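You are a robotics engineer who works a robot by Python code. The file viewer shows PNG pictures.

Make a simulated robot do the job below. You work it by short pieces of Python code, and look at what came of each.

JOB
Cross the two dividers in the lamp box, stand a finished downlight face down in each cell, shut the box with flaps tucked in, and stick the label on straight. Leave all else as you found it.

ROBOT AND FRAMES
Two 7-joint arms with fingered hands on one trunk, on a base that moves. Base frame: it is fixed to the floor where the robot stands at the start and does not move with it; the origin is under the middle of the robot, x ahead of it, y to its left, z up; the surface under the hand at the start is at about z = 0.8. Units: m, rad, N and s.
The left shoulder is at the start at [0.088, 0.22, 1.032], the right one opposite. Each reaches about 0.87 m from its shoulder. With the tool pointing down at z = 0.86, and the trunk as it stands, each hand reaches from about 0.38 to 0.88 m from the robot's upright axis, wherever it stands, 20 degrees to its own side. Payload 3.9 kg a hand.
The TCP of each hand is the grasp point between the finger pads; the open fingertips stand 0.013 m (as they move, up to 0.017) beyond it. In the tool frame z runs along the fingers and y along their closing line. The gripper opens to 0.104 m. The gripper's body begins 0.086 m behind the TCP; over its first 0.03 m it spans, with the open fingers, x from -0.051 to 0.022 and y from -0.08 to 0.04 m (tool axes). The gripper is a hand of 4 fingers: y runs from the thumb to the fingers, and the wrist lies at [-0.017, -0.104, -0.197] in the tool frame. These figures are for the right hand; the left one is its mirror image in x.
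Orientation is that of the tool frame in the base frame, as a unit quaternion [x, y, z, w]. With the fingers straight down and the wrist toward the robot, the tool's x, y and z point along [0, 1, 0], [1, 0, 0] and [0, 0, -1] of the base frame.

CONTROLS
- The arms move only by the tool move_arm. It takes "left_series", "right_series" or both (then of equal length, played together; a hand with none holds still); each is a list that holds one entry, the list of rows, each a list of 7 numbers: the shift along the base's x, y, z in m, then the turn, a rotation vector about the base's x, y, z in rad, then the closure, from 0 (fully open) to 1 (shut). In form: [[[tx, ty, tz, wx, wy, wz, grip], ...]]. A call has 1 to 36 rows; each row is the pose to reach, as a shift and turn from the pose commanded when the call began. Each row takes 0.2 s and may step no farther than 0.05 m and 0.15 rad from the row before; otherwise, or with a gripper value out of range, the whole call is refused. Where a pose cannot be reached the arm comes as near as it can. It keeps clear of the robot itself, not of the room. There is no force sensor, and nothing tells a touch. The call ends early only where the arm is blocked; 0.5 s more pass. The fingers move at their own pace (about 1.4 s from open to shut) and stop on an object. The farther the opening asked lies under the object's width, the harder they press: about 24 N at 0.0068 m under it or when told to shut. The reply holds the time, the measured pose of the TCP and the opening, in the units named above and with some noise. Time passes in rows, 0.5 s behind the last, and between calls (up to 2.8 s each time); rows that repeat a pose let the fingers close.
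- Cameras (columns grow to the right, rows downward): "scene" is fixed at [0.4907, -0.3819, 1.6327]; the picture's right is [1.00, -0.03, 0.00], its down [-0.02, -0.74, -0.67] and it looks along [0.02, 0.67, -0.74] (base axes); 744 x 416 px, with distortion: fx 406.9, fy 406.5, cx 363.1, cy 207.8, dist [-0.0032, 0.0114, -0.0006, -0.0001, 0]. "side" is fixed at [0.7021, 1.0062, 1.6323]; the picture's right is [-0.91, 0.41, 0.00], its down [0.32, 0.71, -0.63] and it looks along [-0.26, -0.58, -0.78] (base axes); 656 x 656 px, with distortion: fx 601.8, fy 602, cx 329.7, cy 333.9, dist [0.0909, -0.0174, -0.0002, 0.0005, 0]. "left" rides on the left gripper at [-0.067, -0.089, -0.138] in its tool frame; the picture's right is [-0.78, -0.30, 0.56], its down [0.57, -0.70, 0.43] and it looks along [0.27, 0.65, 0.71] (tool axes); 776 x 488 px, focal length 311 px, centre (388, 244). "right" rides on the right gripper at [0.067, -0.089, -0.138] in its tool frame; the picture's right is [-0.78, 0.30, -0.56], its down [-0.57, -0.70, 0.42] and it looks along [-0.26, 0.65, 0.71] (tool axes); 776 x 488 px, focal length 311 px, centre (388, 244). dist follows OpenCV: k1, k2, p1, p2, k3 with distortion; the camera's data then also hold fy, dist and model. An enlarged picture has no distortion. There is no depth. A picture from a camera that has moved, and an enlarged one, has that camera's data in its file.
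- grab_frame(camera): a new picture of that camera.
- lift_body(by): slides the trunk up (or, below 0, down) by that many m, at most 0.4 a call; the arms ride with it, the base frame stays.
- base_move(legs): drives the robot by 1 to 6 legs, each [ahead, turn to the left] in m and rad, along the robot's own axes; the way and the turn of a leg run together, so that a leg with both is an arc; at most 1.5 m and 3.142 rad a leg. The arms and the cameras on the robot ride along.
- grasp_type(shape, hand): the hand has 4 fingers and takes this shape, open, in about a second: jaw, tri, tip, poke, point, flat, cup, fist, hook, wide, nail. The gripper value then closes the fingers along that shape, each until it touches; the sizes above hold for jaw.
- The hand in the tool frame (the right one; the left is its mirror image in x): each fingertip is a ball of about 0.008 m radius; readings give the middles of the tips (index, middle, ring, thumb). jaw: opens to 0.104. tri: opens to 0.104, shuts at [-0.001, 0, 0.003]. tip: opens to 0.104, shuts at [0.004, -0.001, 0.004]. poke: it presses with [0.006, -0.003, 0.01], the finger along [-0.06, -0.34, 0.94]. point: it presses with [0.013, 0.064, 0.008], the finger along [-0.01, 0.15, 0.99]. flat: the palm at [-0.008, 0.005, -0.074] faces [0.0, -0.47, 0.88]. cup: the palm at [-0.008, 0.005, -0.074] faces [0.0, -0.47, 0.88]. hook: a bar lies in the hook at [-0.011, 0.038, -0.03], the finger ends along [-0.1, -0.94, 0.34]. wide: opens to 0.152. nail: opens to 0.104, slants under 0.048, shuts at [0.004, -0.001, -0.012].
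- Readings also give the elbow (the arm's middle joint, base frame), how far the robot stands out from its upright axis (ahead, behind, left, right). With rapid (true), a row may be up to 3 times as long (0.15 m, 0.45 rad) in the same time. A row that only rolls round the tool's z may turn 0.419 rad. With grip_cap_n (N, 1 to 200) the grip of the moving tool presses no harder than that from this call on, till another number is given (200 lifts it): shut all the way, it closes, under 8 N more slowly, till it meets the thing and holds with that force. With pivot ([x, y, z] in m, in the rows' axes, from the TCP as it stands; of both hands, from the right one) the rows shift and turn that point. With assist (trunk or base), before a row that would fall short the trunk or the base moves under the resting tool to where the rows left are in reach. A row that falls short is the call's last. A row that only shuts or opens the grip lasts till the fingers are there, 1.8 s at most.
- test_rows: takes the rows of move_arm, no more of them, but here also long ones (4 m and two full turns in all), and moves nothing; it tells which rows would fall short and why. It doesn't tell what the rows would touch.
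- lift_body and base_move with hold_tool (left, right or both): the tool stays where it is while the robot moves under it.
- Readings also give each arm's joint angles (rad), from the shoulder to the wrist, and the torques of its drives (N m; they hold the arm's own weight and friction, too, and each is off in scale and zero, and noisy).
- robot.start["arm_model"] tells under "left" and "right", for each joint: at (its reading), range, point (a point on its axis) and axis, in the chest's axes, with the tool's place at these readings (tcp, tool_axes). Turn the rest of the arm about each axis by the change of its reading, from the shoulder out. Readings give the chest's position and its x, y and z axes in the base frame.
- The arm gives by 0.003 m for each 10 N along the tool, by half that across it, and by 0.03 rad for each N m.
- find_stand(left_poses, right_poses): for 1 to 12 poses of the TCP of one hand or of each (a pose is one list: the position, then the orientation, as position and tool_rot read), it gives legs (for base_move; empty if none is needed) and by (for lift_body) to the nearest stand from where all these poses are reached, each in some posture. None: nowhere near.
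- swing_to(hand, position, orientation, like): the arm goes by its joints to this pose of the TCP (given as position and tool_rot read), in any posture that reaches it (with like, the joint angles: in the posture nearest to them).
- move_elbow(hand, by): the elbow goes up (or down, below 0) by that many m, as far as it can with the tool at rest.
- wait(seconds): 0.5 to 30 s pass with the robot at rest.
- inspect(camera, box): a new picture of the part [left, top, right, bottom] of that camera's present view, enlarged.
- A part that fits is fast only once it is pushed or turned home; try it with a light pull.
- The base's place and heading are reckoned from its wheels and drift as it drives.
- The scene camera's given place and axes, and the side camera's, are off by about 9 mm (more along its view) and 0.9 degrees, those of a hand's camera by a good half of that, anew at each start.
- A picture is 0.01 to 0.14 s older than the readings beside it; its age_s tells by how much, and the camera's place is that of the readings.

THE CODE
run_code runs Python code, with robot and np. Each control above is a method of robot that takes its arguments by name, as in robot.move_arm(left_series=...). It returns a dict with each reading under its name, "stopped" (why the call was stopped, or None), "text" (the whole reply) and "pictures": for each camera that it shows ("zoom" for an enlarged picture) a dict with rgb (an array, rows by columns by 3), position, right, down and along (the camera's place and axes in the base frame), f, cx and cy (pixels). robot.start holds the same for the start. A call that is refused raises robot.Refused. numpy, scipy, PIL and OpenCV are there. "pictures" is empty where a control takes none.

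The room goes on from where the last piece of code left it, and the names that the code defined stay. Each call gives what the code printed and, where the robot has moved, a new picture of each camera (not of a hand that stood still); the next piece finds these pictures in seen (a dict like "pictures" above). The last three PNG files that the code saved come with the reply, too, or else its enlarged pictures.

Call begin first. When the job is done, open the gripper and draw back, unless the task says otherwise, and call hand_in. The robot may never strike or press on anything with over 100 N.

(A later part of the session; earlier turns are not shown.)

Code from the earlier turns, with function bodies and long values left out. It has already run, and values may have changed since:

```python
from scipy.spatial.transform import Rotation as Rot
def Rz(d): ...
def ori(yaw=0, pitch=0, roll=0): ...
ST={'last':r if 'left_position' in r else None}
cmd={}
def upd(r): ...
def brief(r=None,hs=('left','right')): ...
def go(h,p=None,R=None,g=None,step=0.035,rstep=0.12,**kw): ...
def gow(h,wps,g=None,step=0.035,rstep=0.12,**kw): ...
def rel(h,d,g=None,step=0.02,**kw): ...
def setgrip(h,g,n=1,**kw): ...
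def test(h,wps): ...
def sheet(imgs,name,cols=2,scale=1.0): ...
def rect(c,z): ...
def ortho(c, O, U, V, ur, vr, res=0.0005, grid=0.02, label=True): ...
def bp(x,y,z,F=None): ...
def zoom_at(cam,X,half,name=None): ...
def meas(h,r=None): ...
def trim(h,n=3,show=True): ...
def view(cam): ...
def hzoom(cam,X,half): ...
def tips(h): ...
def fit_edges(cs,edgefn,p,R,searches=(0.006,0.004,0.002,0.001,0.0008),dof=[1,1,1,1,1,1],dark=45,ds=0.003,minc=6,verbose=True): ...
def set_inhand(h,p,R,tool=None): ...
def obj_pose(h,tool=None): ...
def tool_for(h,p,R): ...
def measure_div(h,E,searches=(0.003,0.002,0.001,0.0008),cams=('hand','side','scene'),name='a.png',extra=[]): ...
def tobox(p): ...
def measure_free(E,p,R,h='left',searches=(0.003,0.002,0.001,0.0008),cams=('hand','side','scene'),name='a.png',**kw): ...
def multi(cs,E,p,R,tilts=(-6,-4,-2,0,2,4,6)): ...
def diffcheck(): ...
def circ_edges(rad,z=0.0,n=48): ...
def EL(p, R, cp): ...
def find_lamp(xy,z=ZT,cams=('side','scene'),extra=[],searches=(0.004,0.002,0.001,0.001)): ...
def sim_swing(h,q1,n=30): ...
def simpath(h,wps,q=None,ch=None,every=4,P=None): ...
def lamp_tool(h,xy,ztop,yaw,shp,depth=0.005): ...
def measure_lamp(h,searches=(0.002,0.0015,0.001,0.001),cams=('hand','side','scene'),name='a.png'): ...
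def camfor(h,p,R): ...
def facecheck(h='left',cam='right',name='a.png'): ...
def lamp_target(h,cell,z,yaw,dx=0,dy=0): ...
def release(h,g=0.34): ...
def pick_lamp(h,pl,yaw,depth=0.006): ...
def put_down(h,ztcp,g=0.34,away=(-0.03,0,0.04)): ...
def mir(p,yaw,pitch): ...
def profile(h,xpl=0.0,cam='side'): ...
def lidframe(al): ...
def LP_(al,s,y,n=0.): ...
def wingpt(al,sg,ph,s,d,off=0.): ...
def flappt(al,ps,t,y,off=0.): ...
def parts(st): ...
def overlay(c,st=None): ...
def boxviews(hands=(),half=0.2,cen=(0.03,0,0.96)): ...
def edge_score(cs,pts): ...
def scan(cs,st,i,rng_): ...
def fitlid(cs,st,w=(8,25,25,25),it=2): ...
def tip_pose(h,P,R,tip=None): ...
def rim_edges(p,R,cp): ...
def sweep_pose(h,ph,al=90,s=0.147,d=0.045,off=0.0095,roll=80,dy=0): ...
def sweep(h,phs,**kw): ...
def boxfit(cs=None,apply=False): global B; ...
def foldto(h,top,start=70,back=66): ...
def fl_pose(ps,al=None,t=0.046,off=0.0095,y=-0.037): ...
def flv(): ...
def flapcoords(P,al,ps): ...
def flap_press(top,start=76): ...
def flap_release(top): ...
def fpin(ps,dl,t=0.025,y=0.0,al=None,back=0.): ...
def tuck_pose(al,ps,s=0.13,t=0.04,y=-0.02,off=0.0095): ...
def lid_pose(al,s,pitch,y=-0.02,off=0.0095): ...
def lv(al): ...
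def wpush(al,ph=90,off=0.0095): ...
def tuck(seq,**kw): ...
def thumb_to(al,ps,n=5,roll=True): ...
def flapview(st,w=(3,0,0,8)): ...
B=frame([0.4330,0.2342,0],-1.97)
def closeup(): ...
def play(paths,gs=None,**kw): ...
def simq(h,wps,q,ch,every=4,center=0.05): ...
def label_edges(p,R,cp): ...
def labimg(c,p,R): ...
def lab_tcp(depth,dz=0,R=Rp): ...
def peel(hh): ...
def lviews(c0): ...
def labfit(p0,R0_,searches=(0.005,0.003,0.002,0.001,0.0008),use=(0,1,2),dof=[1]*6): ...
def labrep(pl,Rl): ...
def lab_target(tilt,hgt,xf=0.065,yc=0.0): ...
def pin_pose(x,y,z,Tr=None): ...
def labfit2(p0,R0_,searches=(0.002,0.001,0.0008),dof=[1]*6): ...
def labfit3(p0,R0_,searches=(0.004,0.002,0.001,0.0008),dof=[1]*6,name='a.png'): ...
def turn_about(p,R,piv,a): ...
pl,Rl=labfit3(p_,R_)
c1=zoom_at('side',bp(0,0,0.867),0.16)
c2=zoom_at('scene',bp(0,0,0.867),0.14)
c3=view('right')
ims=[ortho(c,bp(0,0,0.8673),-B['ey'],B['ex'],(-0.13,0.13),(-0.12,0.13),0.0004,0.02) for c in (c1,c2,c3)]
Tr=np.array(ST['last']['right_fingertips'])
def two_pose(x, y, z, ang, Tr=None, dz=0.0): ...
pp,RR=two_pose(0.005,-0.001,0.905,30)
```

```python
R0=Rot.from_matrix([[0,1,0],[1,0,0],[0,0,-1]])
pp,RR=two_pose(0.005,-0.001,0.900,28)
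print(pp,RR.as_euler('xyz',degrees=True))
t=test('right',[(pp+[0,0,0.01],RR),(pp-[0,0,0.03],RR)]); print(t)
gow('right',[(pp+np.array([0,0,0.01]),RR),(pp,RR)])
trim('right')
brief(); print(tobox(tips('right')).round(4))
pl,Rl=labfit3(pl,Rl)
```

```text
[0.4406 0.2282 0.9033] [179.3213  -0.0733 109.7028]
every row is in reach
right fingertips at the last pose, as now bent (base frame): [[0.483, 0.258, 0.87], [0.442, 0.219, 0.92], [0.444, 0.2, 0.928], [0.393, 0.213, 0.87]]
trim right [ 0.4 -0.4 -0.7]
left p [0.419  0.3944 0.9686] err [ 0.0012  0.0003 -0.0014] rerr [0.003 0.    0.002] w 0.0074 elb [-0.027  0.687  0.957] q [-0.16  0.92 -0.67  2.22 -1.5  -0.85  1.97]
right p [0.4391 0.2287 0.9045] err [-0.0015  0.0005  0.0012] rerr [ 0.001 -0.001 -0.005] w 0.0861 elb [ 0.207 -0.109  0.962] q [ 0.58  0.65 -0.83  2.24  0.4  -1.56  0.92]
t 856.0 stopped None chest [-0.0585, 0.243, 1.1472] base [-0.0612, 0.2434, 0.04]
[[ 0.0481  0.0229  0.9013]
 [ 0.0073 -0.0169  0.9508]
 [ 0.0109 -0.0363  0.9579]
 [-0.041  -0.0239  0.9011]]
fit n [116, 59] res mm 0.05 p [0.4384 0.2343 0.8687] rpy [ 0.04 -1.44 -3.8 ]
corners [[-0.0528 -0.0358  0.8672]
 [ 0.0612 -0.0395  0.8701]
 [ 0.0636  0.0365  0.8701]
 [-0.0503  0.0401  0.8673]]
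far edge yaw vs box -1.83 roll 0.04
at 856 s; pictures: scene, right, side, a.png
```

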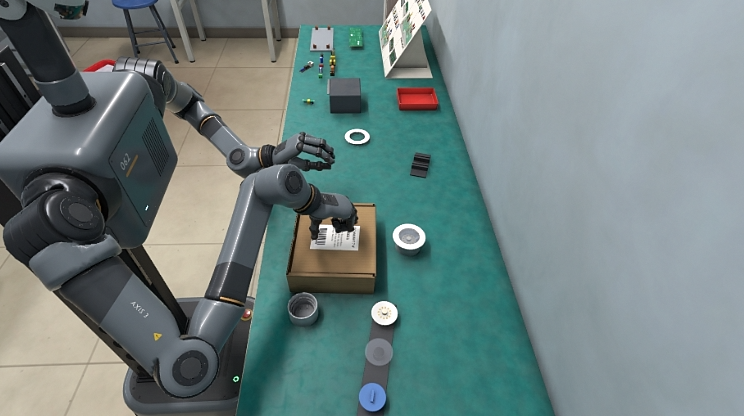

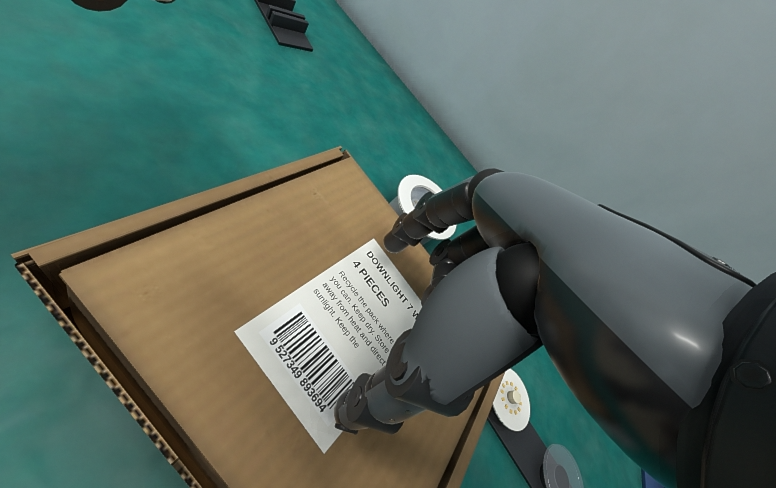

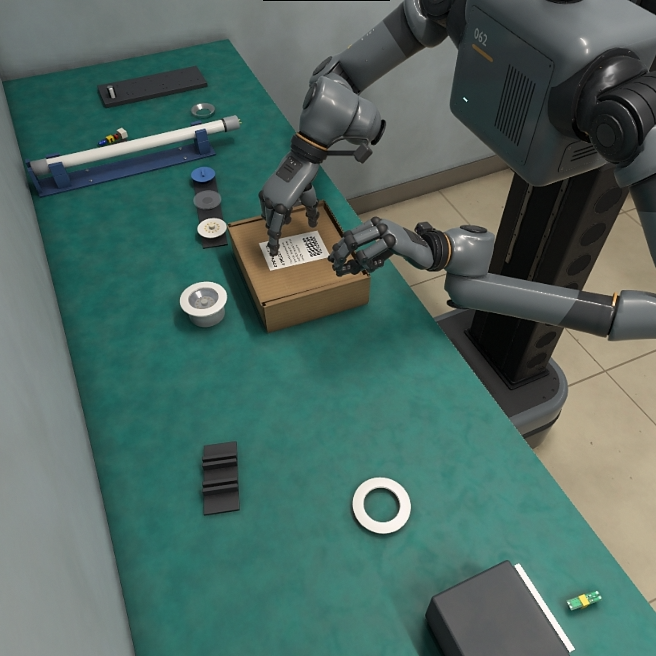

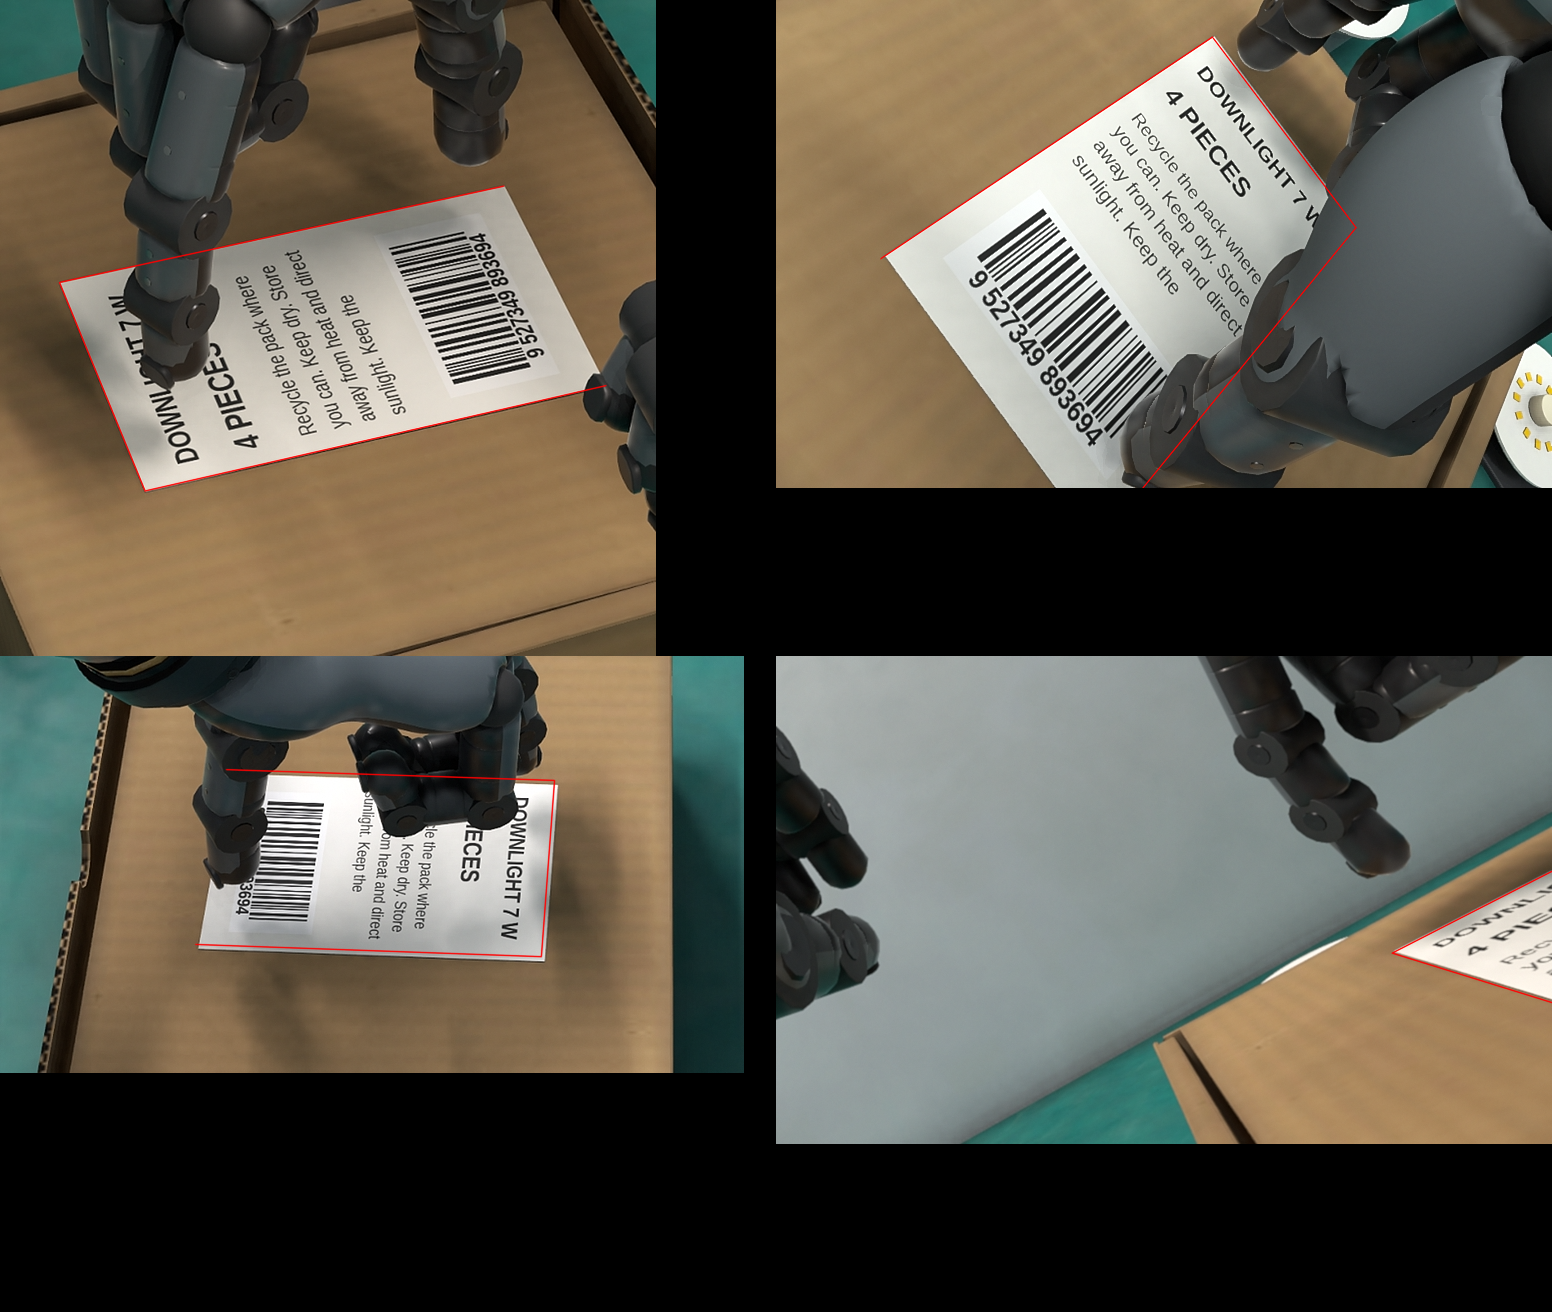

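```python
def probe(h,n=3):
    ps=[];Rs=[];Ts=[];tq=[]
    for i in range(n):
        r=upd(robot.wait(seconds=0.5)); p,R=meas(h,r); ps.append(p);Rs.append(R.as_quat()); Ts.append(r[h+'_fingertips'])
        k=[k for k in r if k.startswith(h) and 'torque' in k]; tq.append(r[k[0]])
    p=np.mean(ps,0);R=Rot.from_quat(Rs).mean();T=np.mean(Ts,0)
    tb=tobox(p+R.apply(T))
    print('err',((p-cmd[h][0])*1000).round(1),'rerr',((R*cmd[h][1].inv()).as_rotvec()*1000).round(0),'I',tb[0].round(4),'T',tb[3].round(4),'tool',(T[0]*1000).round(1),(T[3]*1000).round(1),'tq',np.mean(tq,0).round(1))
    return p,R,T
rel('right',[0,0,-0.016],step=0.008)
probe('right')
for i in range(5):
    rel('right',[0,0,-0.001]); probe('right')
sheet([hzoom('left',bp(0.045,0.02,0.875),0.03)['rgb'],zoom_at('side',bp(0.005,0,0.87),0.075)['rgb'],zoom_at('scene',bp(0.005,0,0.87),0.06)['rgb'],view('right')['rgb']],'a.png')
```

```text
err [-0.6  0.5  1.2] rerr [ 1. -1. -5.] I [0.049  0.0229 0.8853] T [-0.0401 -0.0239  0.8851] tool [11.  49.2  3.9] [ -0.1 -50.9   2.7] tq [14.   2.   9.5  7.  -1.1  0.6  0.1]
err [-0.4  0.7 -0. ] rerr [ 1. -1. -5.] I [0.0492 0.0232 0.8831] T [-0.04   -0.0237  0.8829] tool [11.  49.2  3.9] [ -0.1 -50.9   2.7] tq [13.9  2.1  9.7  6.8 -1.1  0.6  0.1]
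err [-0.1  0.2  0.8] rerr [ 1. -1. -5.] I [0.0495 0.0227 0.8828] T [-0.0396 -0.0242  0.8827] tool [11.  49.2  3.9] [ -0.1 -50.9   2.7] tq [14.   2.   9.6  7.1 -1.1  0.6  0.1]
err [-0.6  0.2 -0.1] rerr [ 1. -1. -5.] I [0.049  0.0226 0.8809] T [-0.0401 -0.0242  0.8808] tool [11.  49.2  3.9] [ -0.1 -50.9   2.7] tq [14.2  1.8  9.6  7.  -1.2  0.6  0.1]
err [-0.8 -0.2  0.9] rerr [ 1. -1. -5.] I [0.0488 0.0222 0.881 ] T [-0.0403 -0.0246  0.8809] tool [11.  49.2  3.9] [ -0.1 -50.9   2.7] tq [14.   1.9  9.5  6.9 -1.1  0.6  0. ]
err [1.1 0.1 1.9] rerr [ 1. -1. -5.] I [0.0507 0.0226 0.881 ] T [-0.0384 -0.0242  0.8808] tool [11.  49.2  3.9] [ -0.1 -50.9   2.7] tq [14.1  1.6  9.6  7.1 -1.1  0.6  0. ]
at 869 s; pictures: scene, right, side, a.png
```

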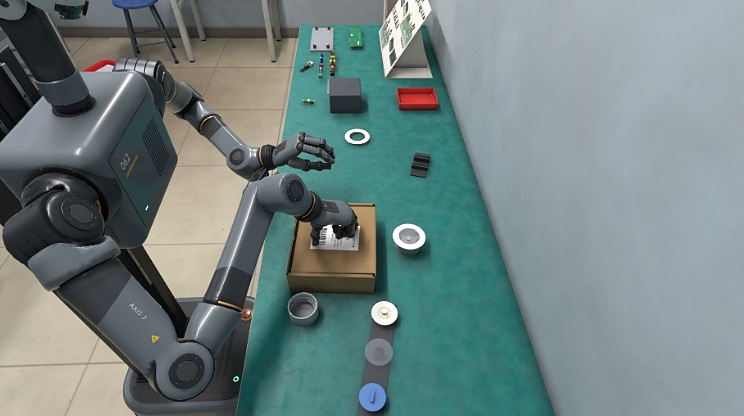

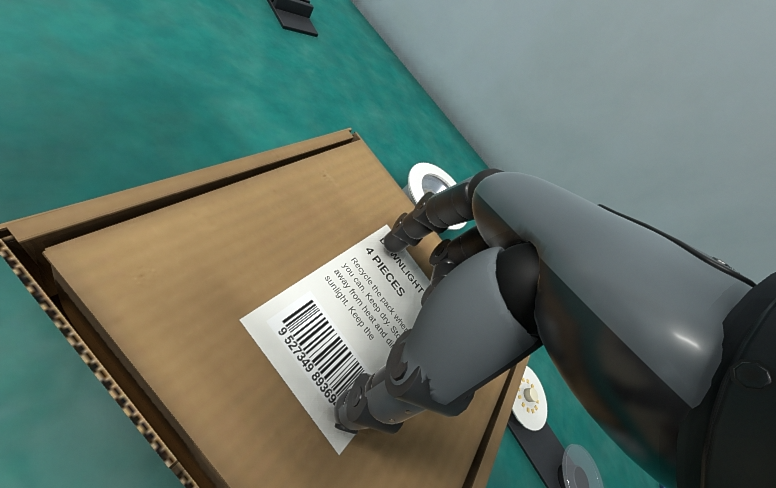

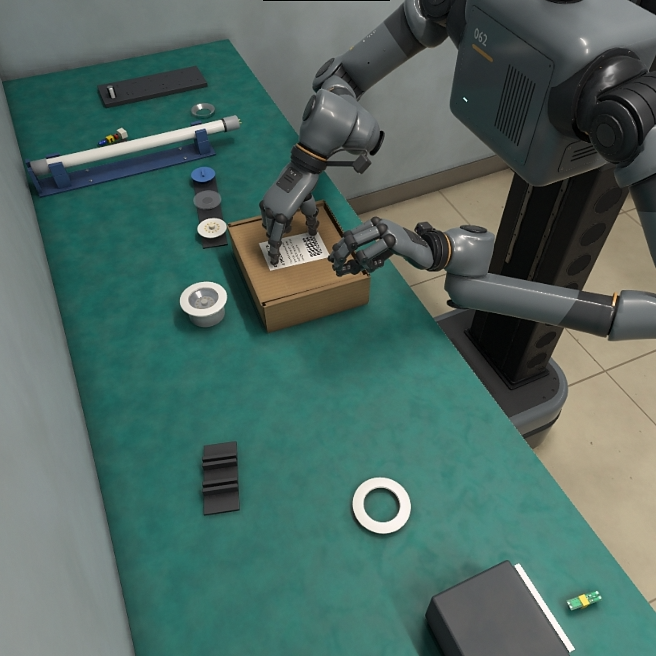

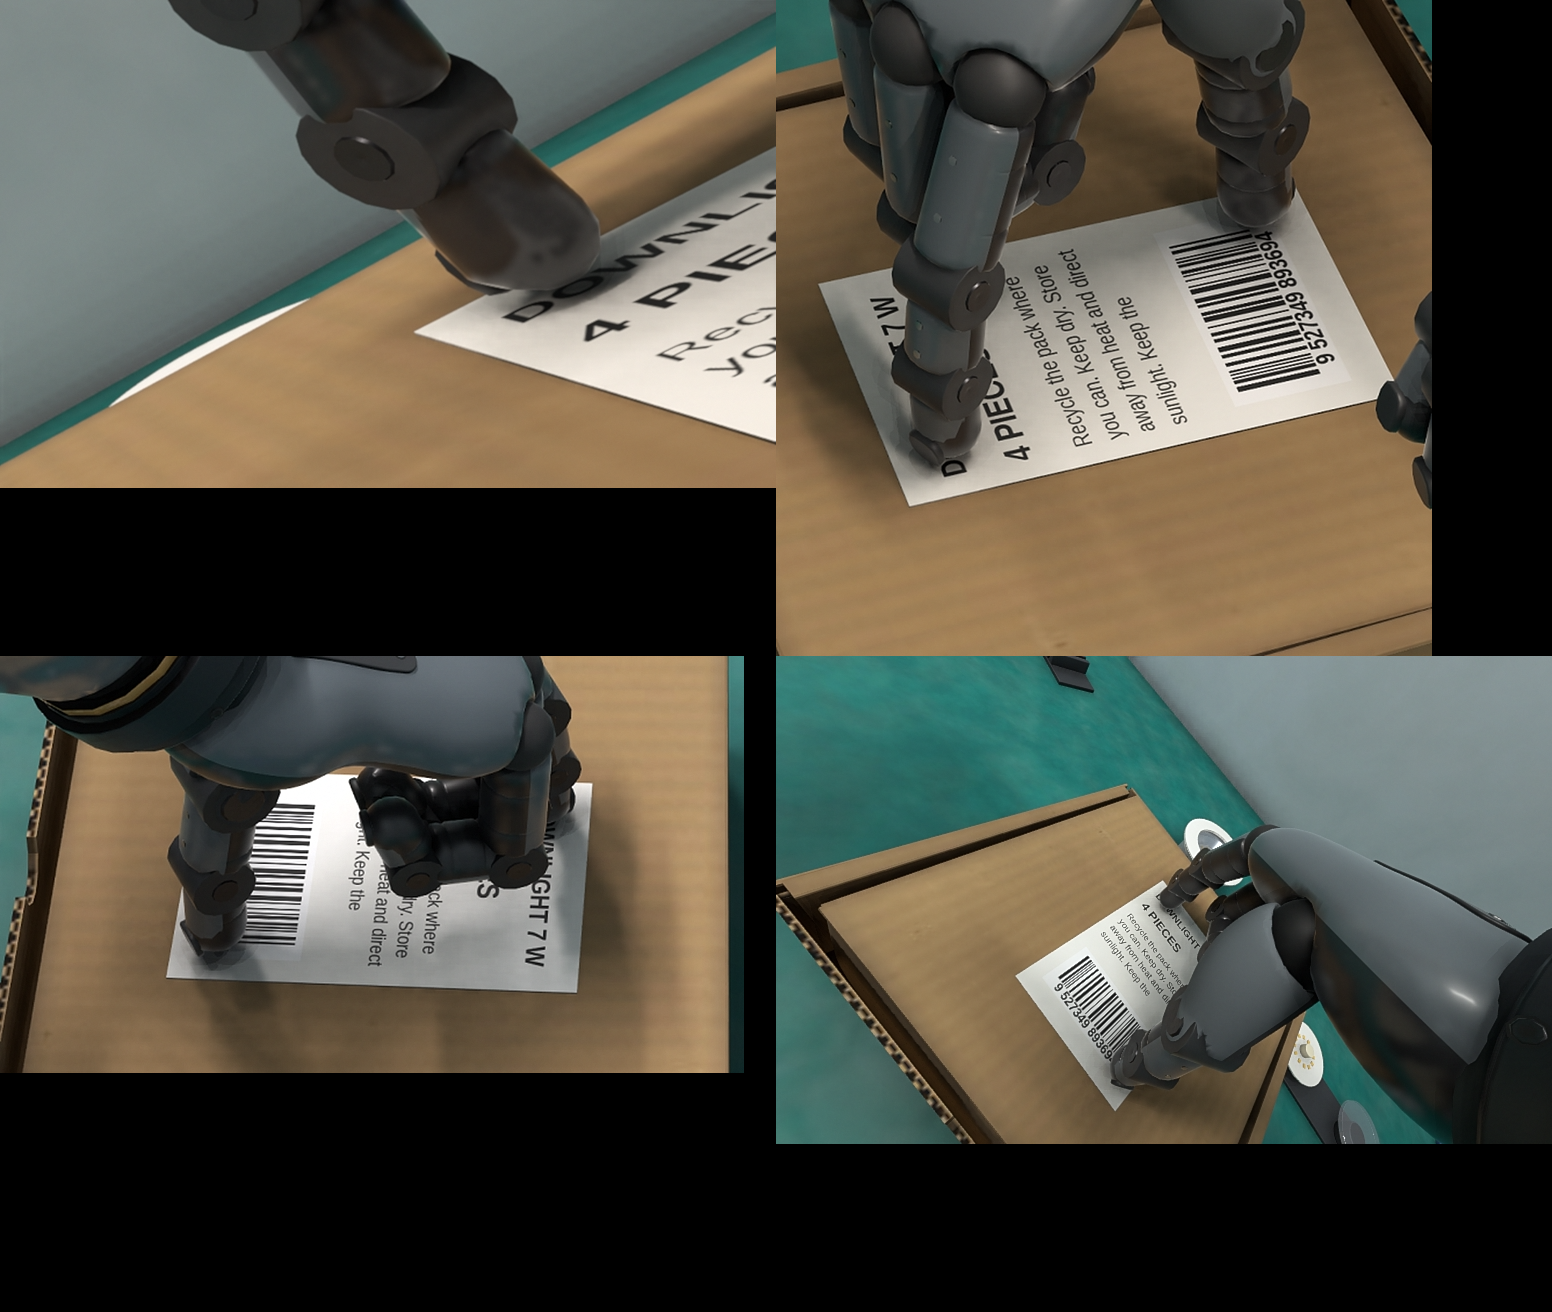

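```python
pa,Ra,Ta=probe('right',2); ea=(Ra*cmd['right'][1].inv()).as_rotvec()
for i in range(9):
    rel('right',[0,0,-0.0006]); p,R,T=probe('right',2)
    e=(R*cmd['right'][1].inv()).as_rotvec()
    if np.linalg.norm(e-ea)>0.0025 or np.abs(T-Ta).max()>0.00015: break
print(i,tobox(cmd['right'][0]))
sheet([hzoom('left',bp(0.045,0.02,0.875),0.03)['rgb'],zoom_at('side',bp(0.005,0,0.87),0.075)['rgb'],zoom_at('scene',bp(-0.04,-0.024,0.87),0.03)['rgb'],hzoom('right',bp(-0.04,-0.024,0.872),0.025)['rgb']],'a.png')
```

```text
err [1.1 0.2 1.9] rerr [ 1. -1. -5.] I [0.0507 0.0227 0.881 ] T [-0.0384 -0.0242  0.8808] tool [11.  49.2  3.9] [ -0.1 -50.9   2.7] tq [14.   2.   9.7  7.  -1.1  0.6  0.1]
err [ 0.6 -2.   0.4] rerr [ 1. -1. -5.] I [0.0503 0.0205 0.8789] T [-0.0389 -0.0264  0.8787] tool [11.  49.2  3.9] [ -0.1 -50.9   2.7] tq [14.   1.9  9.4  6.9 -1.1  0.6  0. ]
err [ 0.  -1.1  1.5] rerr [ 1. -1. -5.] I [0.0497 0.0214 0.8794] T [-0.0395 -0.0255  0.8792] tool [11.  49.2  3.9] [ -0.1 -50.9   2.7] tq [13.6  2.2  9.5  6.8 -1.   0.6  0. ]
err [ 0.1 -1.1  2.1] rerr [ 1. -1. -5.] I [0.0498 0.0214 0.8794] T [-0.0394 -0.0255  0.8792] tool [11.  49.2  3.9] [ -0.1 -50.9   2.7] tq [13.5  1.8  9.3  7.  -1.   0.5  0. ]
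err [ 0.  -1.1  2.8] rerr [ 2. -2. -5.] I [0.0495 0.0214 0.8787] T [-0.0395 -0.0255  0.8793] tool [11.  49.   4.8] [ -0.1 -50.9   2.7] tq [13.6  2.5  9.1  6.8 -1.   0.5  0. ]
3 [ 0.0078 -0.0058  0.8799]
at 875 s; pictures: scene, right, side, a.png
```

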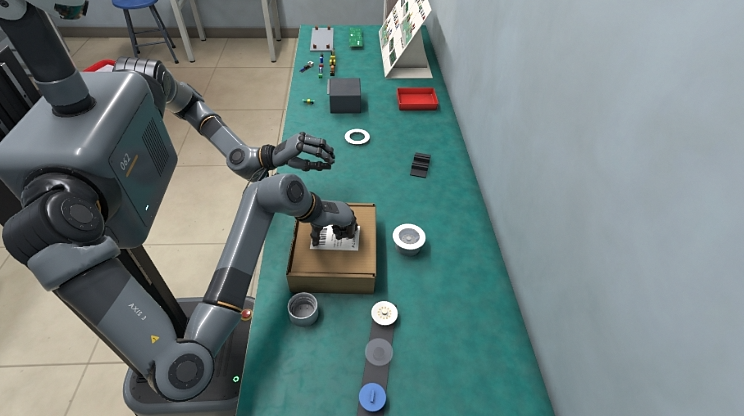

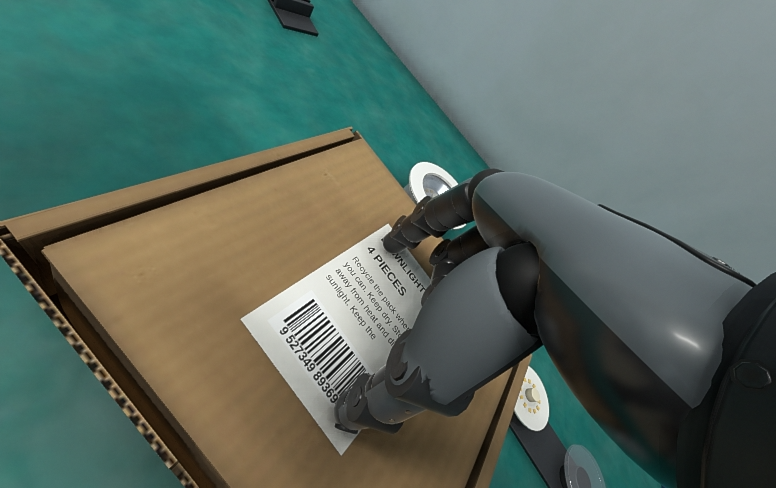

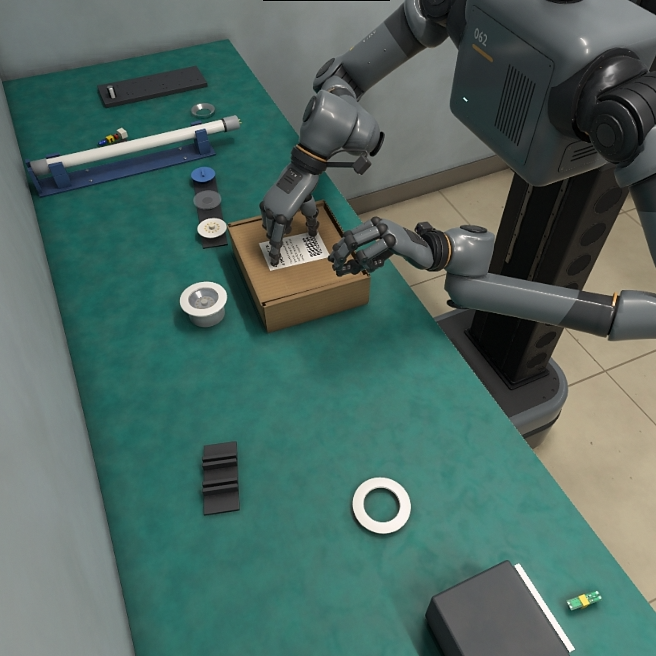

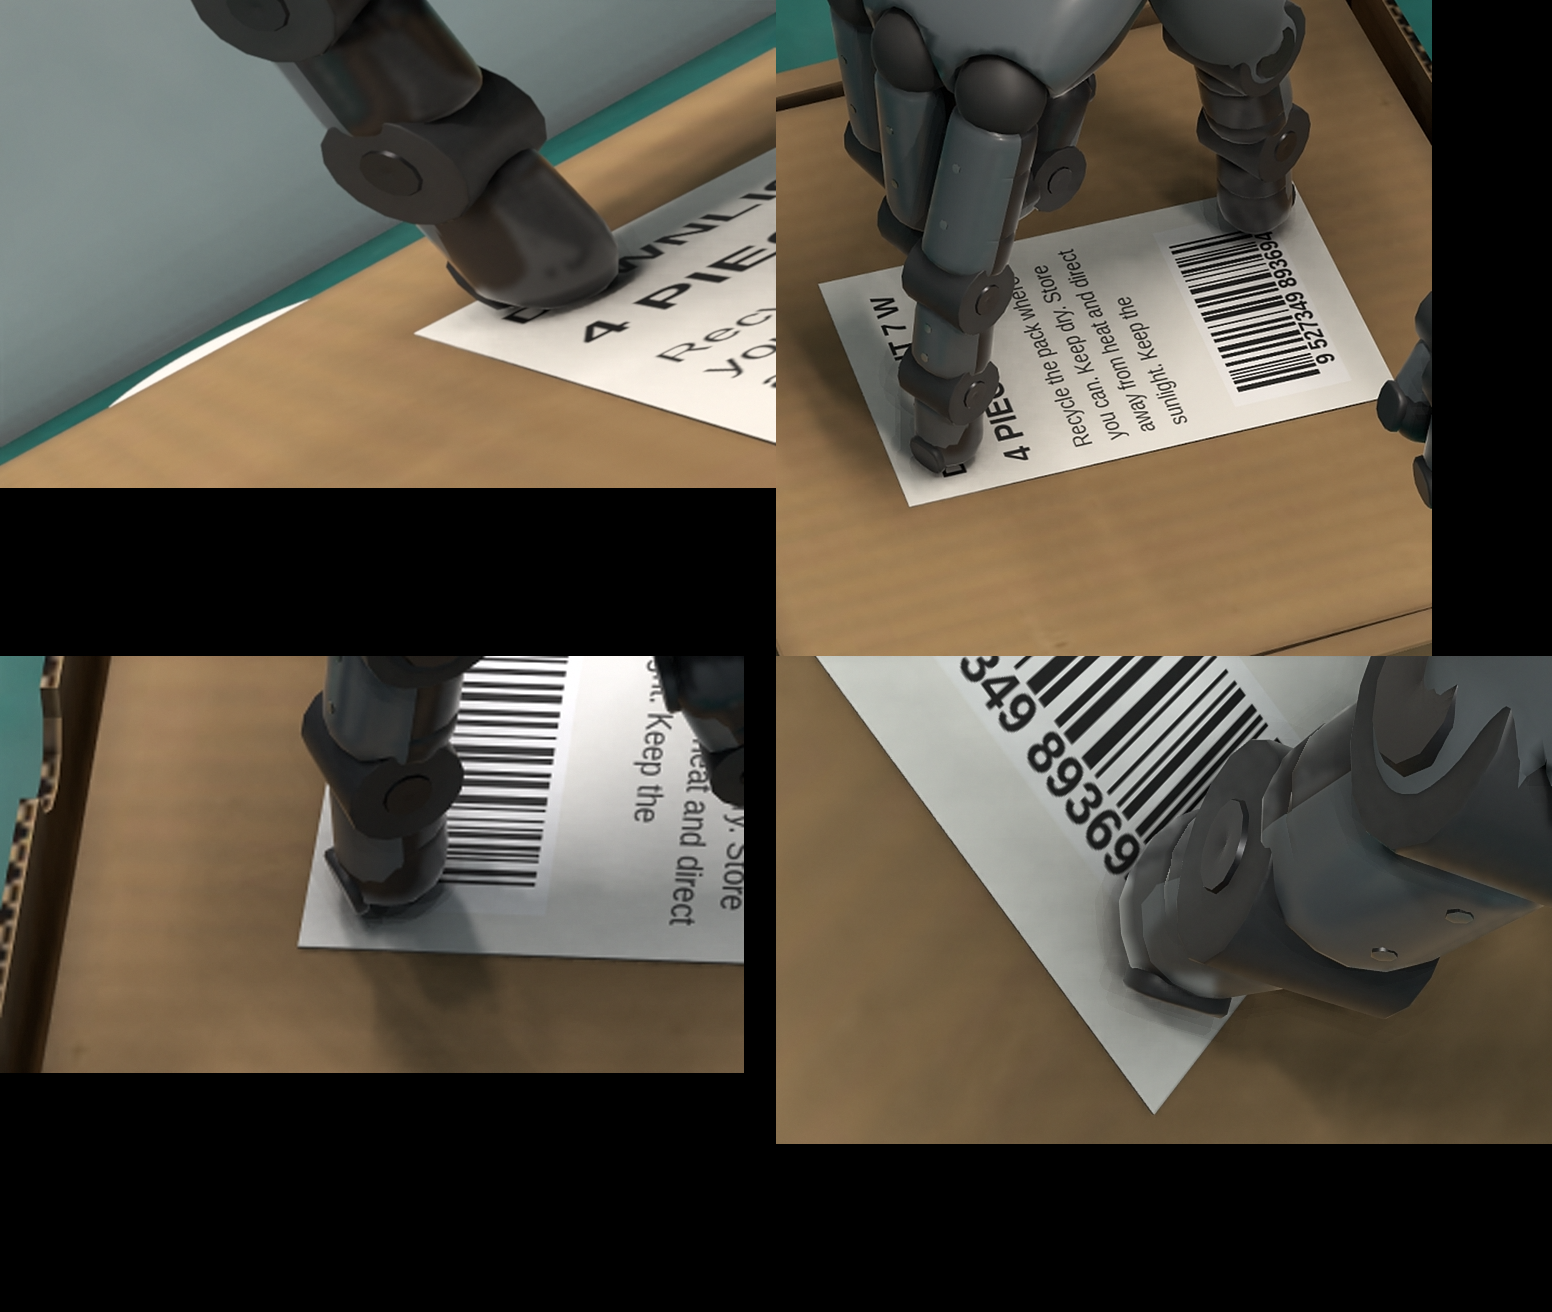

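```python
def rot_about(h,P,Rr,n=1):
    p,R=cmd[h]; go(h,P+Rr.apply(p-P),Rr*R)
Tt=cmd['right'][0]+cmd['right'][1].apply(np.array(ST['last']['right_fingertips']))
I_=Tt[0].copy(); d_=Tt[3]-Tt[0]; ax_=np.cross(d_,[0,0,-1.]); ax_/=np.linalg.norm(ax_)
pa,Ra,Ta=probe('right',2); ea=(Ra*cmd['right'][1].inv()).as_rotvec()
for i in range(6):
    rot_about('right',I_,Rot.from_rotvec(ax_*0.006)); p,R,T=probe('right',2)
    if np.abs(T[3]-Ta[3]).max()>0.00015: break
print(i)
sheet([hzoom('left',bp(0.045,0.02,0.875),0.03)['rgb'],zoom_at('side',bp(0.005,0,0.87),0.075)['rgb'],zoom_at('scene',bp(-0.04,-0.024,0.87),0.03)['rgb'],hzoom('right',bp(-0.04,-0.024,0.872),0.025)['rgb']],'a.png')
```

```text
err [ 0.  -1.1  2.7] rerr [ 1. -1. -5.] I [0.0496 0.0207 0.8791] T [-0.0395 -0.0255  0.8792] tool [10.5 48.9  4.2] [ -0.1 -50.9   2.7] tq [13.9  1.9  9.2  6.5 -1.   0.5  0. ]
err [0.2 0.2 0.8] rerr [ 2. -1. -4.] I [0.0492 0.0224 0.877 ] T [-0.0393 -0.0242  0.8768] tool [11.  48.5  4.4] [ -0.1 -50.9   2.7] tq [12.4  2.4  8.3  6.4 -0.8  0.4  0. ]
err [0.6 0.4 3.1] rerr [ 3. -0. -4.] I [0.0453 0.0208 0.8784] T [-0.035  -0.0225  0.8777] tool [10.8 44.   5.2] [ -0.1 -46.6   3.6] tq [11.8  2.5  7.7  5.5 -0.7  0.3 -0. ]
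1
at 879 s; pictures: scene, right, side, a.png
```

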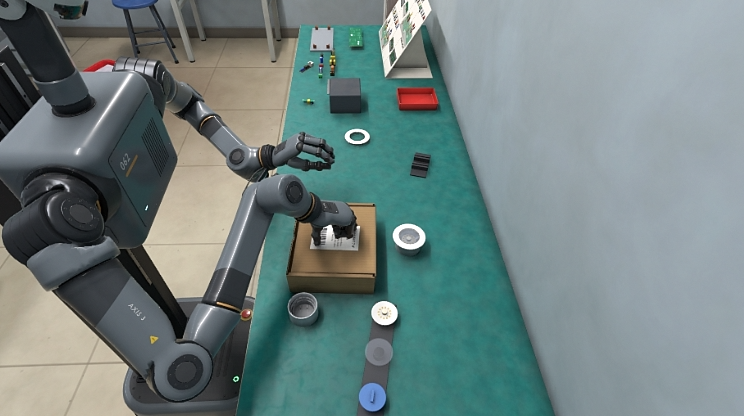

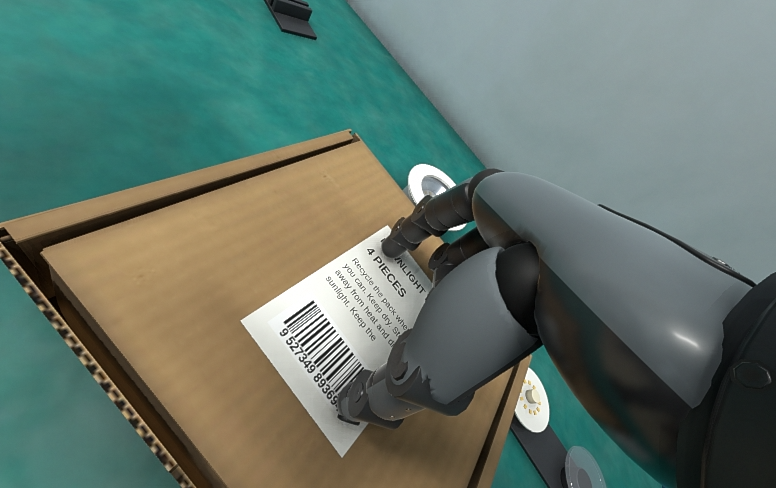

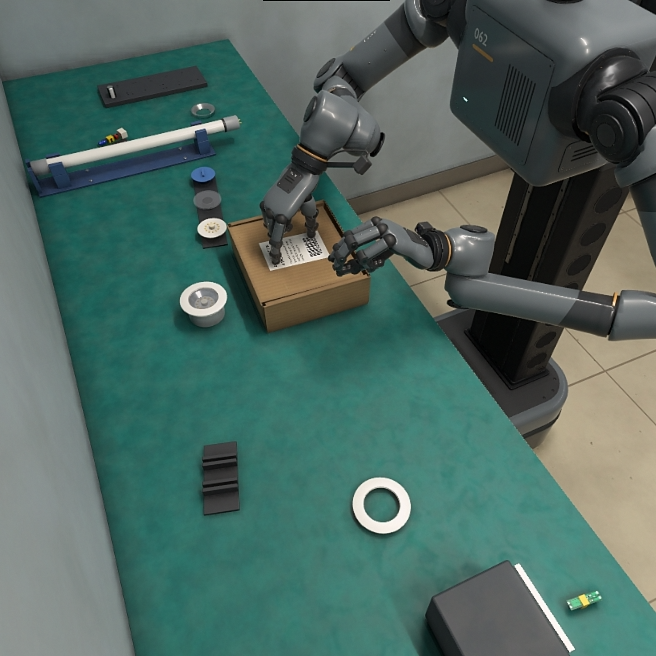

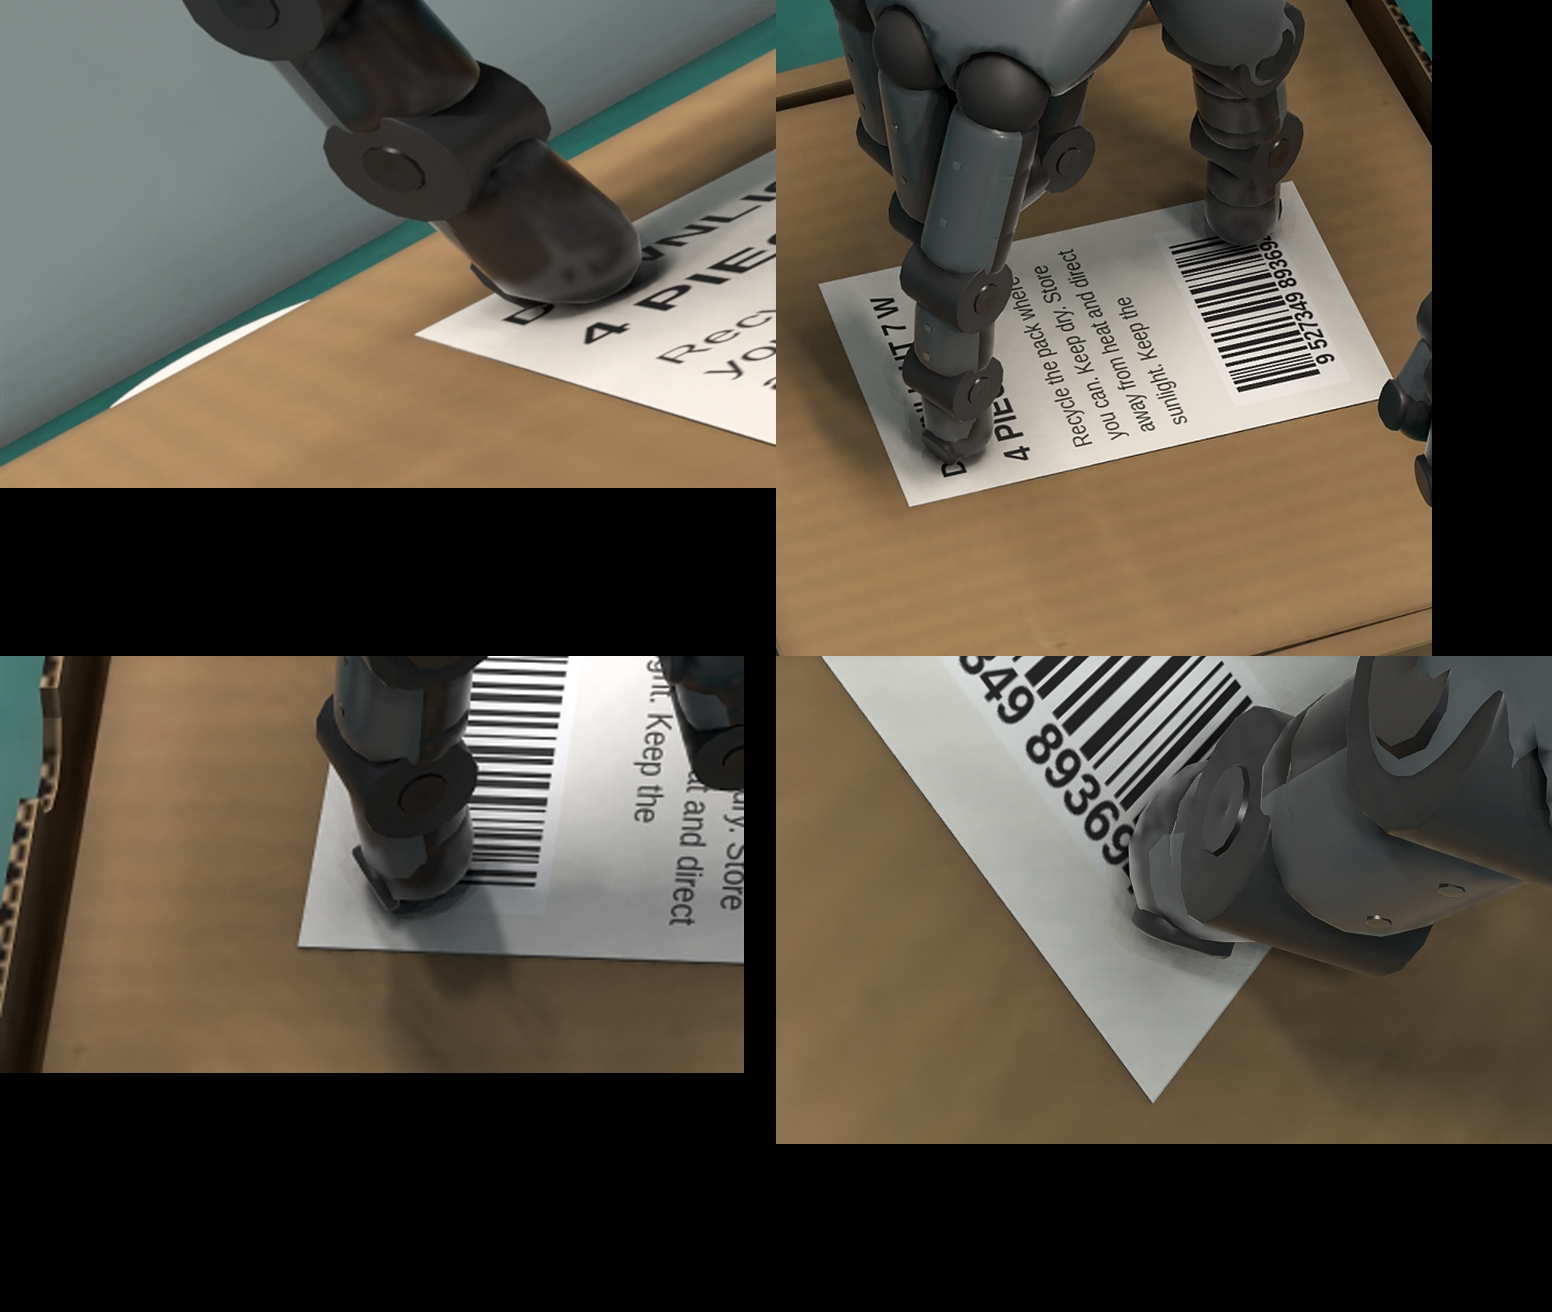

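```python
def labside(p,R):
    cs=[zoom_at('side',p,0.08),zoom_at('scene',p,0.07)]
    out=[]
    for c in cs:
        p2,R2=fit_edges([c],label_edges,p,R,searches=(0.003,0.002,0.001,0.0008),dark=0,minc=25,dof=[1,1,0,0,0,1])
        ey_=R2.apply([0,1,0]); out.append(np.degrees(np.arctan2(-ey_@B['ex'],ey_@B['ey'])))
    print('yaw vs box (side, scene)',np.round(out,2)); return cs
pl=bp(0.005,-0.001,0.8675)
cs0=labside(pl,Rl)
Tt=cmd['right'][0]+cmd['right'][1].apply(np.array(ST['last']['right_fingertips'])); M_=(Tt[0]+Tt[3])/2
for k in range(2):
    rot_about('right',M_,Rz(1.0)); probe('right',2); cs1=labside(pl,Rl)
sheet([cs0[0]['rgb'],cs1[0]['rgb'],np.clip(128+np.asarray(cs1[0]['rgb']).astype(int)-np.asarray(cs0[0]['rgb']).astype(int),0,255)],'a.png',cols=3)
```

```text
fit n [106] res mm 0.09 p [0.438  0.2333 0.8675] rpy [ 0.04 -1.44 -3.73]
fit n [82] res mm 0.03 p [0.4396 0.2334 0.8675] rpy [ 0.04 -1.44 -3.92]
yaw vs box (side, scene) [-1.76 -1.95]
err [ 0.2 -0.4  2.9] rerr [ 2. -1. -3.] I [0.0478 0.022  0.8791] T [-0.0371 -0.0253  0.8776] tool [10.8 47.4  4.3] [ -0.4 -49.2   3.4] tq [12.5  2.8  8.1  6.3 -0.8  0.4 -0. ]
fit n [107] res mm 0.08 p [0.438  0.2333 0.8675] rpy [ 0.04 -1.44 -3.73]
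fit n [79] res mm 0.03 p [0.4396 0.2334 0.8675] rpy [ 0.04 -1.44 -3.85]
yaw vs box (side, scene) [-1.76 -1.88]
err [-0.2 -0.4  3.2] rerr [ 4. -1. -7.] I [0.0453 0.0223 0.8785] T [-0.0368 -0.025   0.8786] tool [11.2 45.7  5.3] [  0.2 -48.4   2.6] tq [12.4  2.7  8.2  5.8 -0.8  0.4 -0.1]
fit n [107] res mm 0.08 p [0.4381 0.2333 0.8675] rpy [ 0.04 -1.44 -3.75]
fit n [81] res mm 0.04 p [0.4396 0.2334 0.8675] rpy [ 0.04 -1.44 -3.88]
yaw vs box (side, scene) [-1.78 -1.91]
at 883 s; pictures: scene, side, a.png
```

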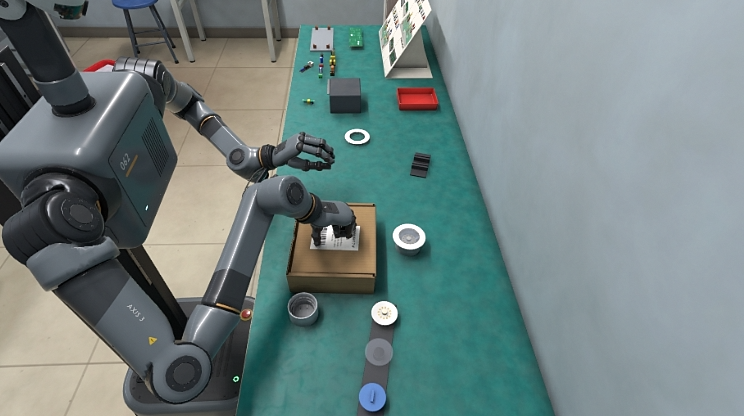

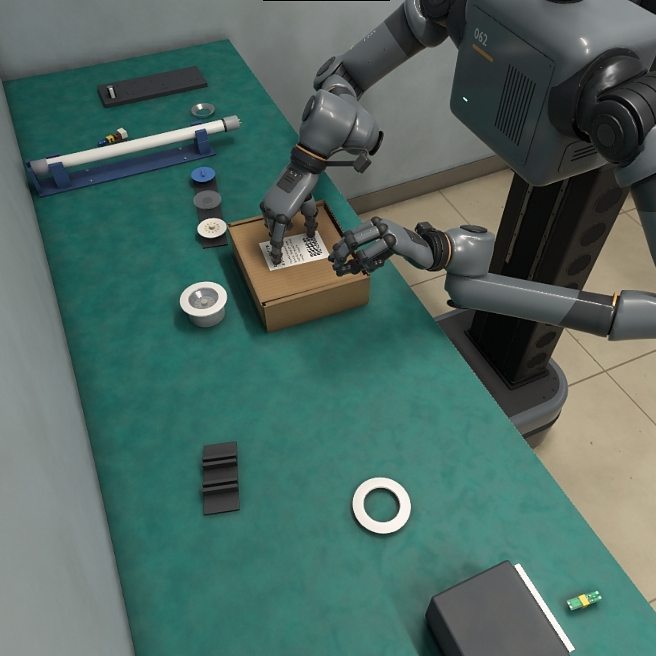

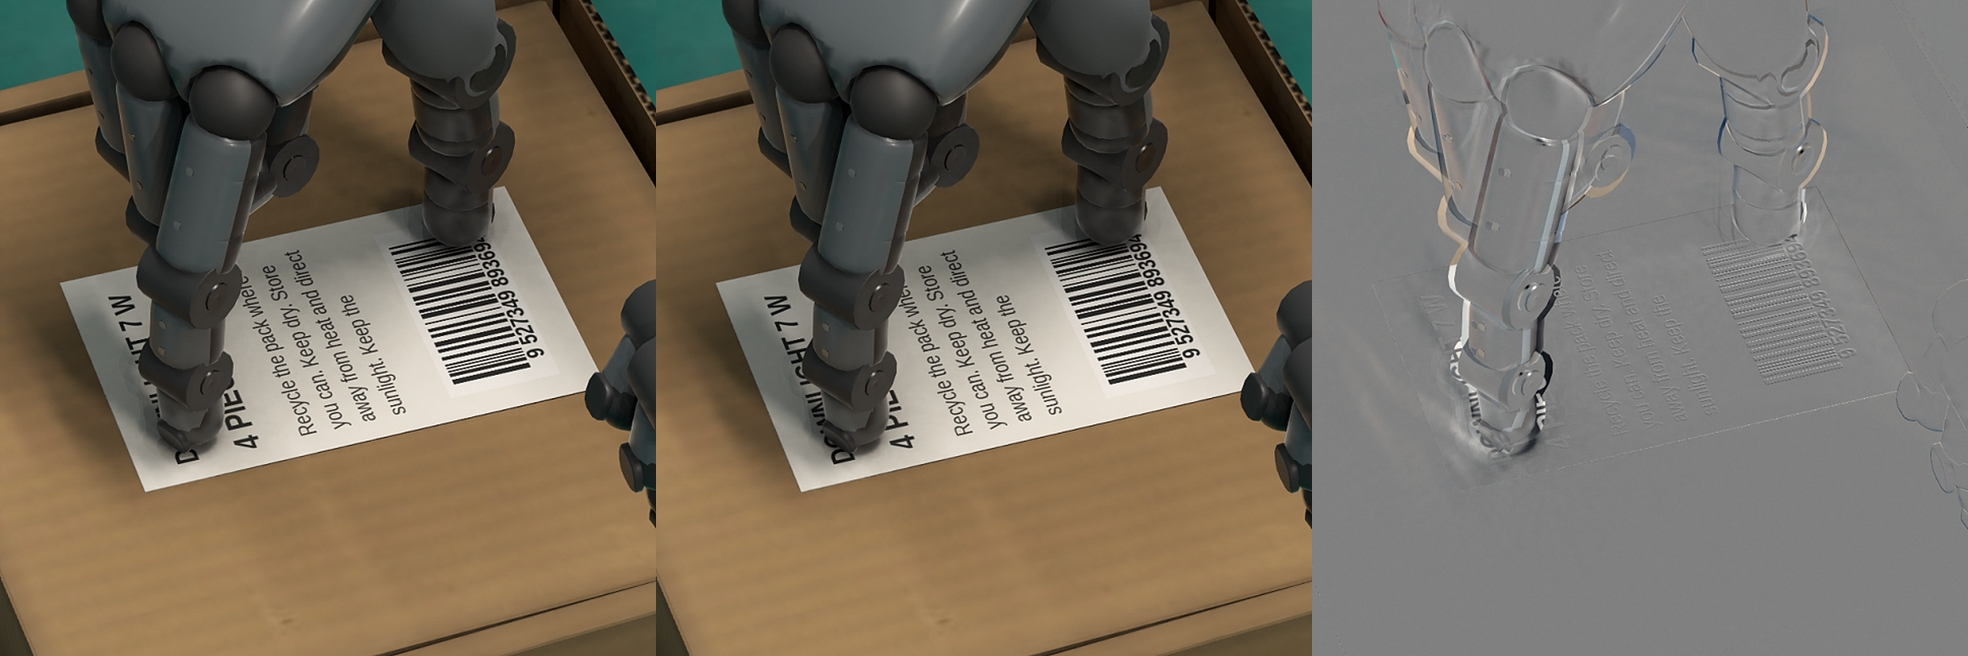

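```python
for k in range(2):
    rot_about('right',M_,Rz(1.2)); probe('right',2); cs1=labside(pl,Rl)
sheet([cs0[0]['rgb'],cs1[0]['rgb'],np.clip(128+np.asarray(cs1[0]['rgb']).astype(int)-np.asarray(cs0[0]['rgb']).astype(int),0,255)],'a.png',cols=3)
```

```text
err [0.1 0.1 3.2] rerr [ 3. -4. -2.] I [0.0448 0.0237 0.8789] T [-0.0361 -0.0259  0.8772] tool [11.  45.5  4.9] [ -0.1 -48.8   4. ] tq [12.2  2.8  7.8  5.8 -0.8  0.4 -0. ]
fit n [108] res mm 0.05 p [0.438  0.2333 0.8675] rpy [ 0.04 -1.44 -3.76]
fit n [89] res mm 0.03 p [0.4396 0.2334 0.8675] rpy [ 0.04 -1.44 -3.84]
yaw vs box (side, scene) [-1.79 -1.87]
err [0.1 0.4 2.2] rerr [ 3. -4. -7.] I [0.0434 0.0242 0.877 ] T [-0.034  -0.0257  0.8766] tool [11.1 44.4  5.9] [ -0.3 -46.9   3.6] tq [11.6  2.9  7.7  5.6 -0.6  0.1 -0. ]
fit n [106] res mm 0.06 p [0.4381 0.2333 0.8675] rpy [ 0.04 -1.44 -3.79]
fit n [88] res mm 0.04 p [0.4396 0.2334 0.8675] rpy [ 0.04 -1.44 -3.86]
yaw vs box (side, scene) [-1.82 -1.89]
at 886 s; pictures: scene, right, side, a.png
```

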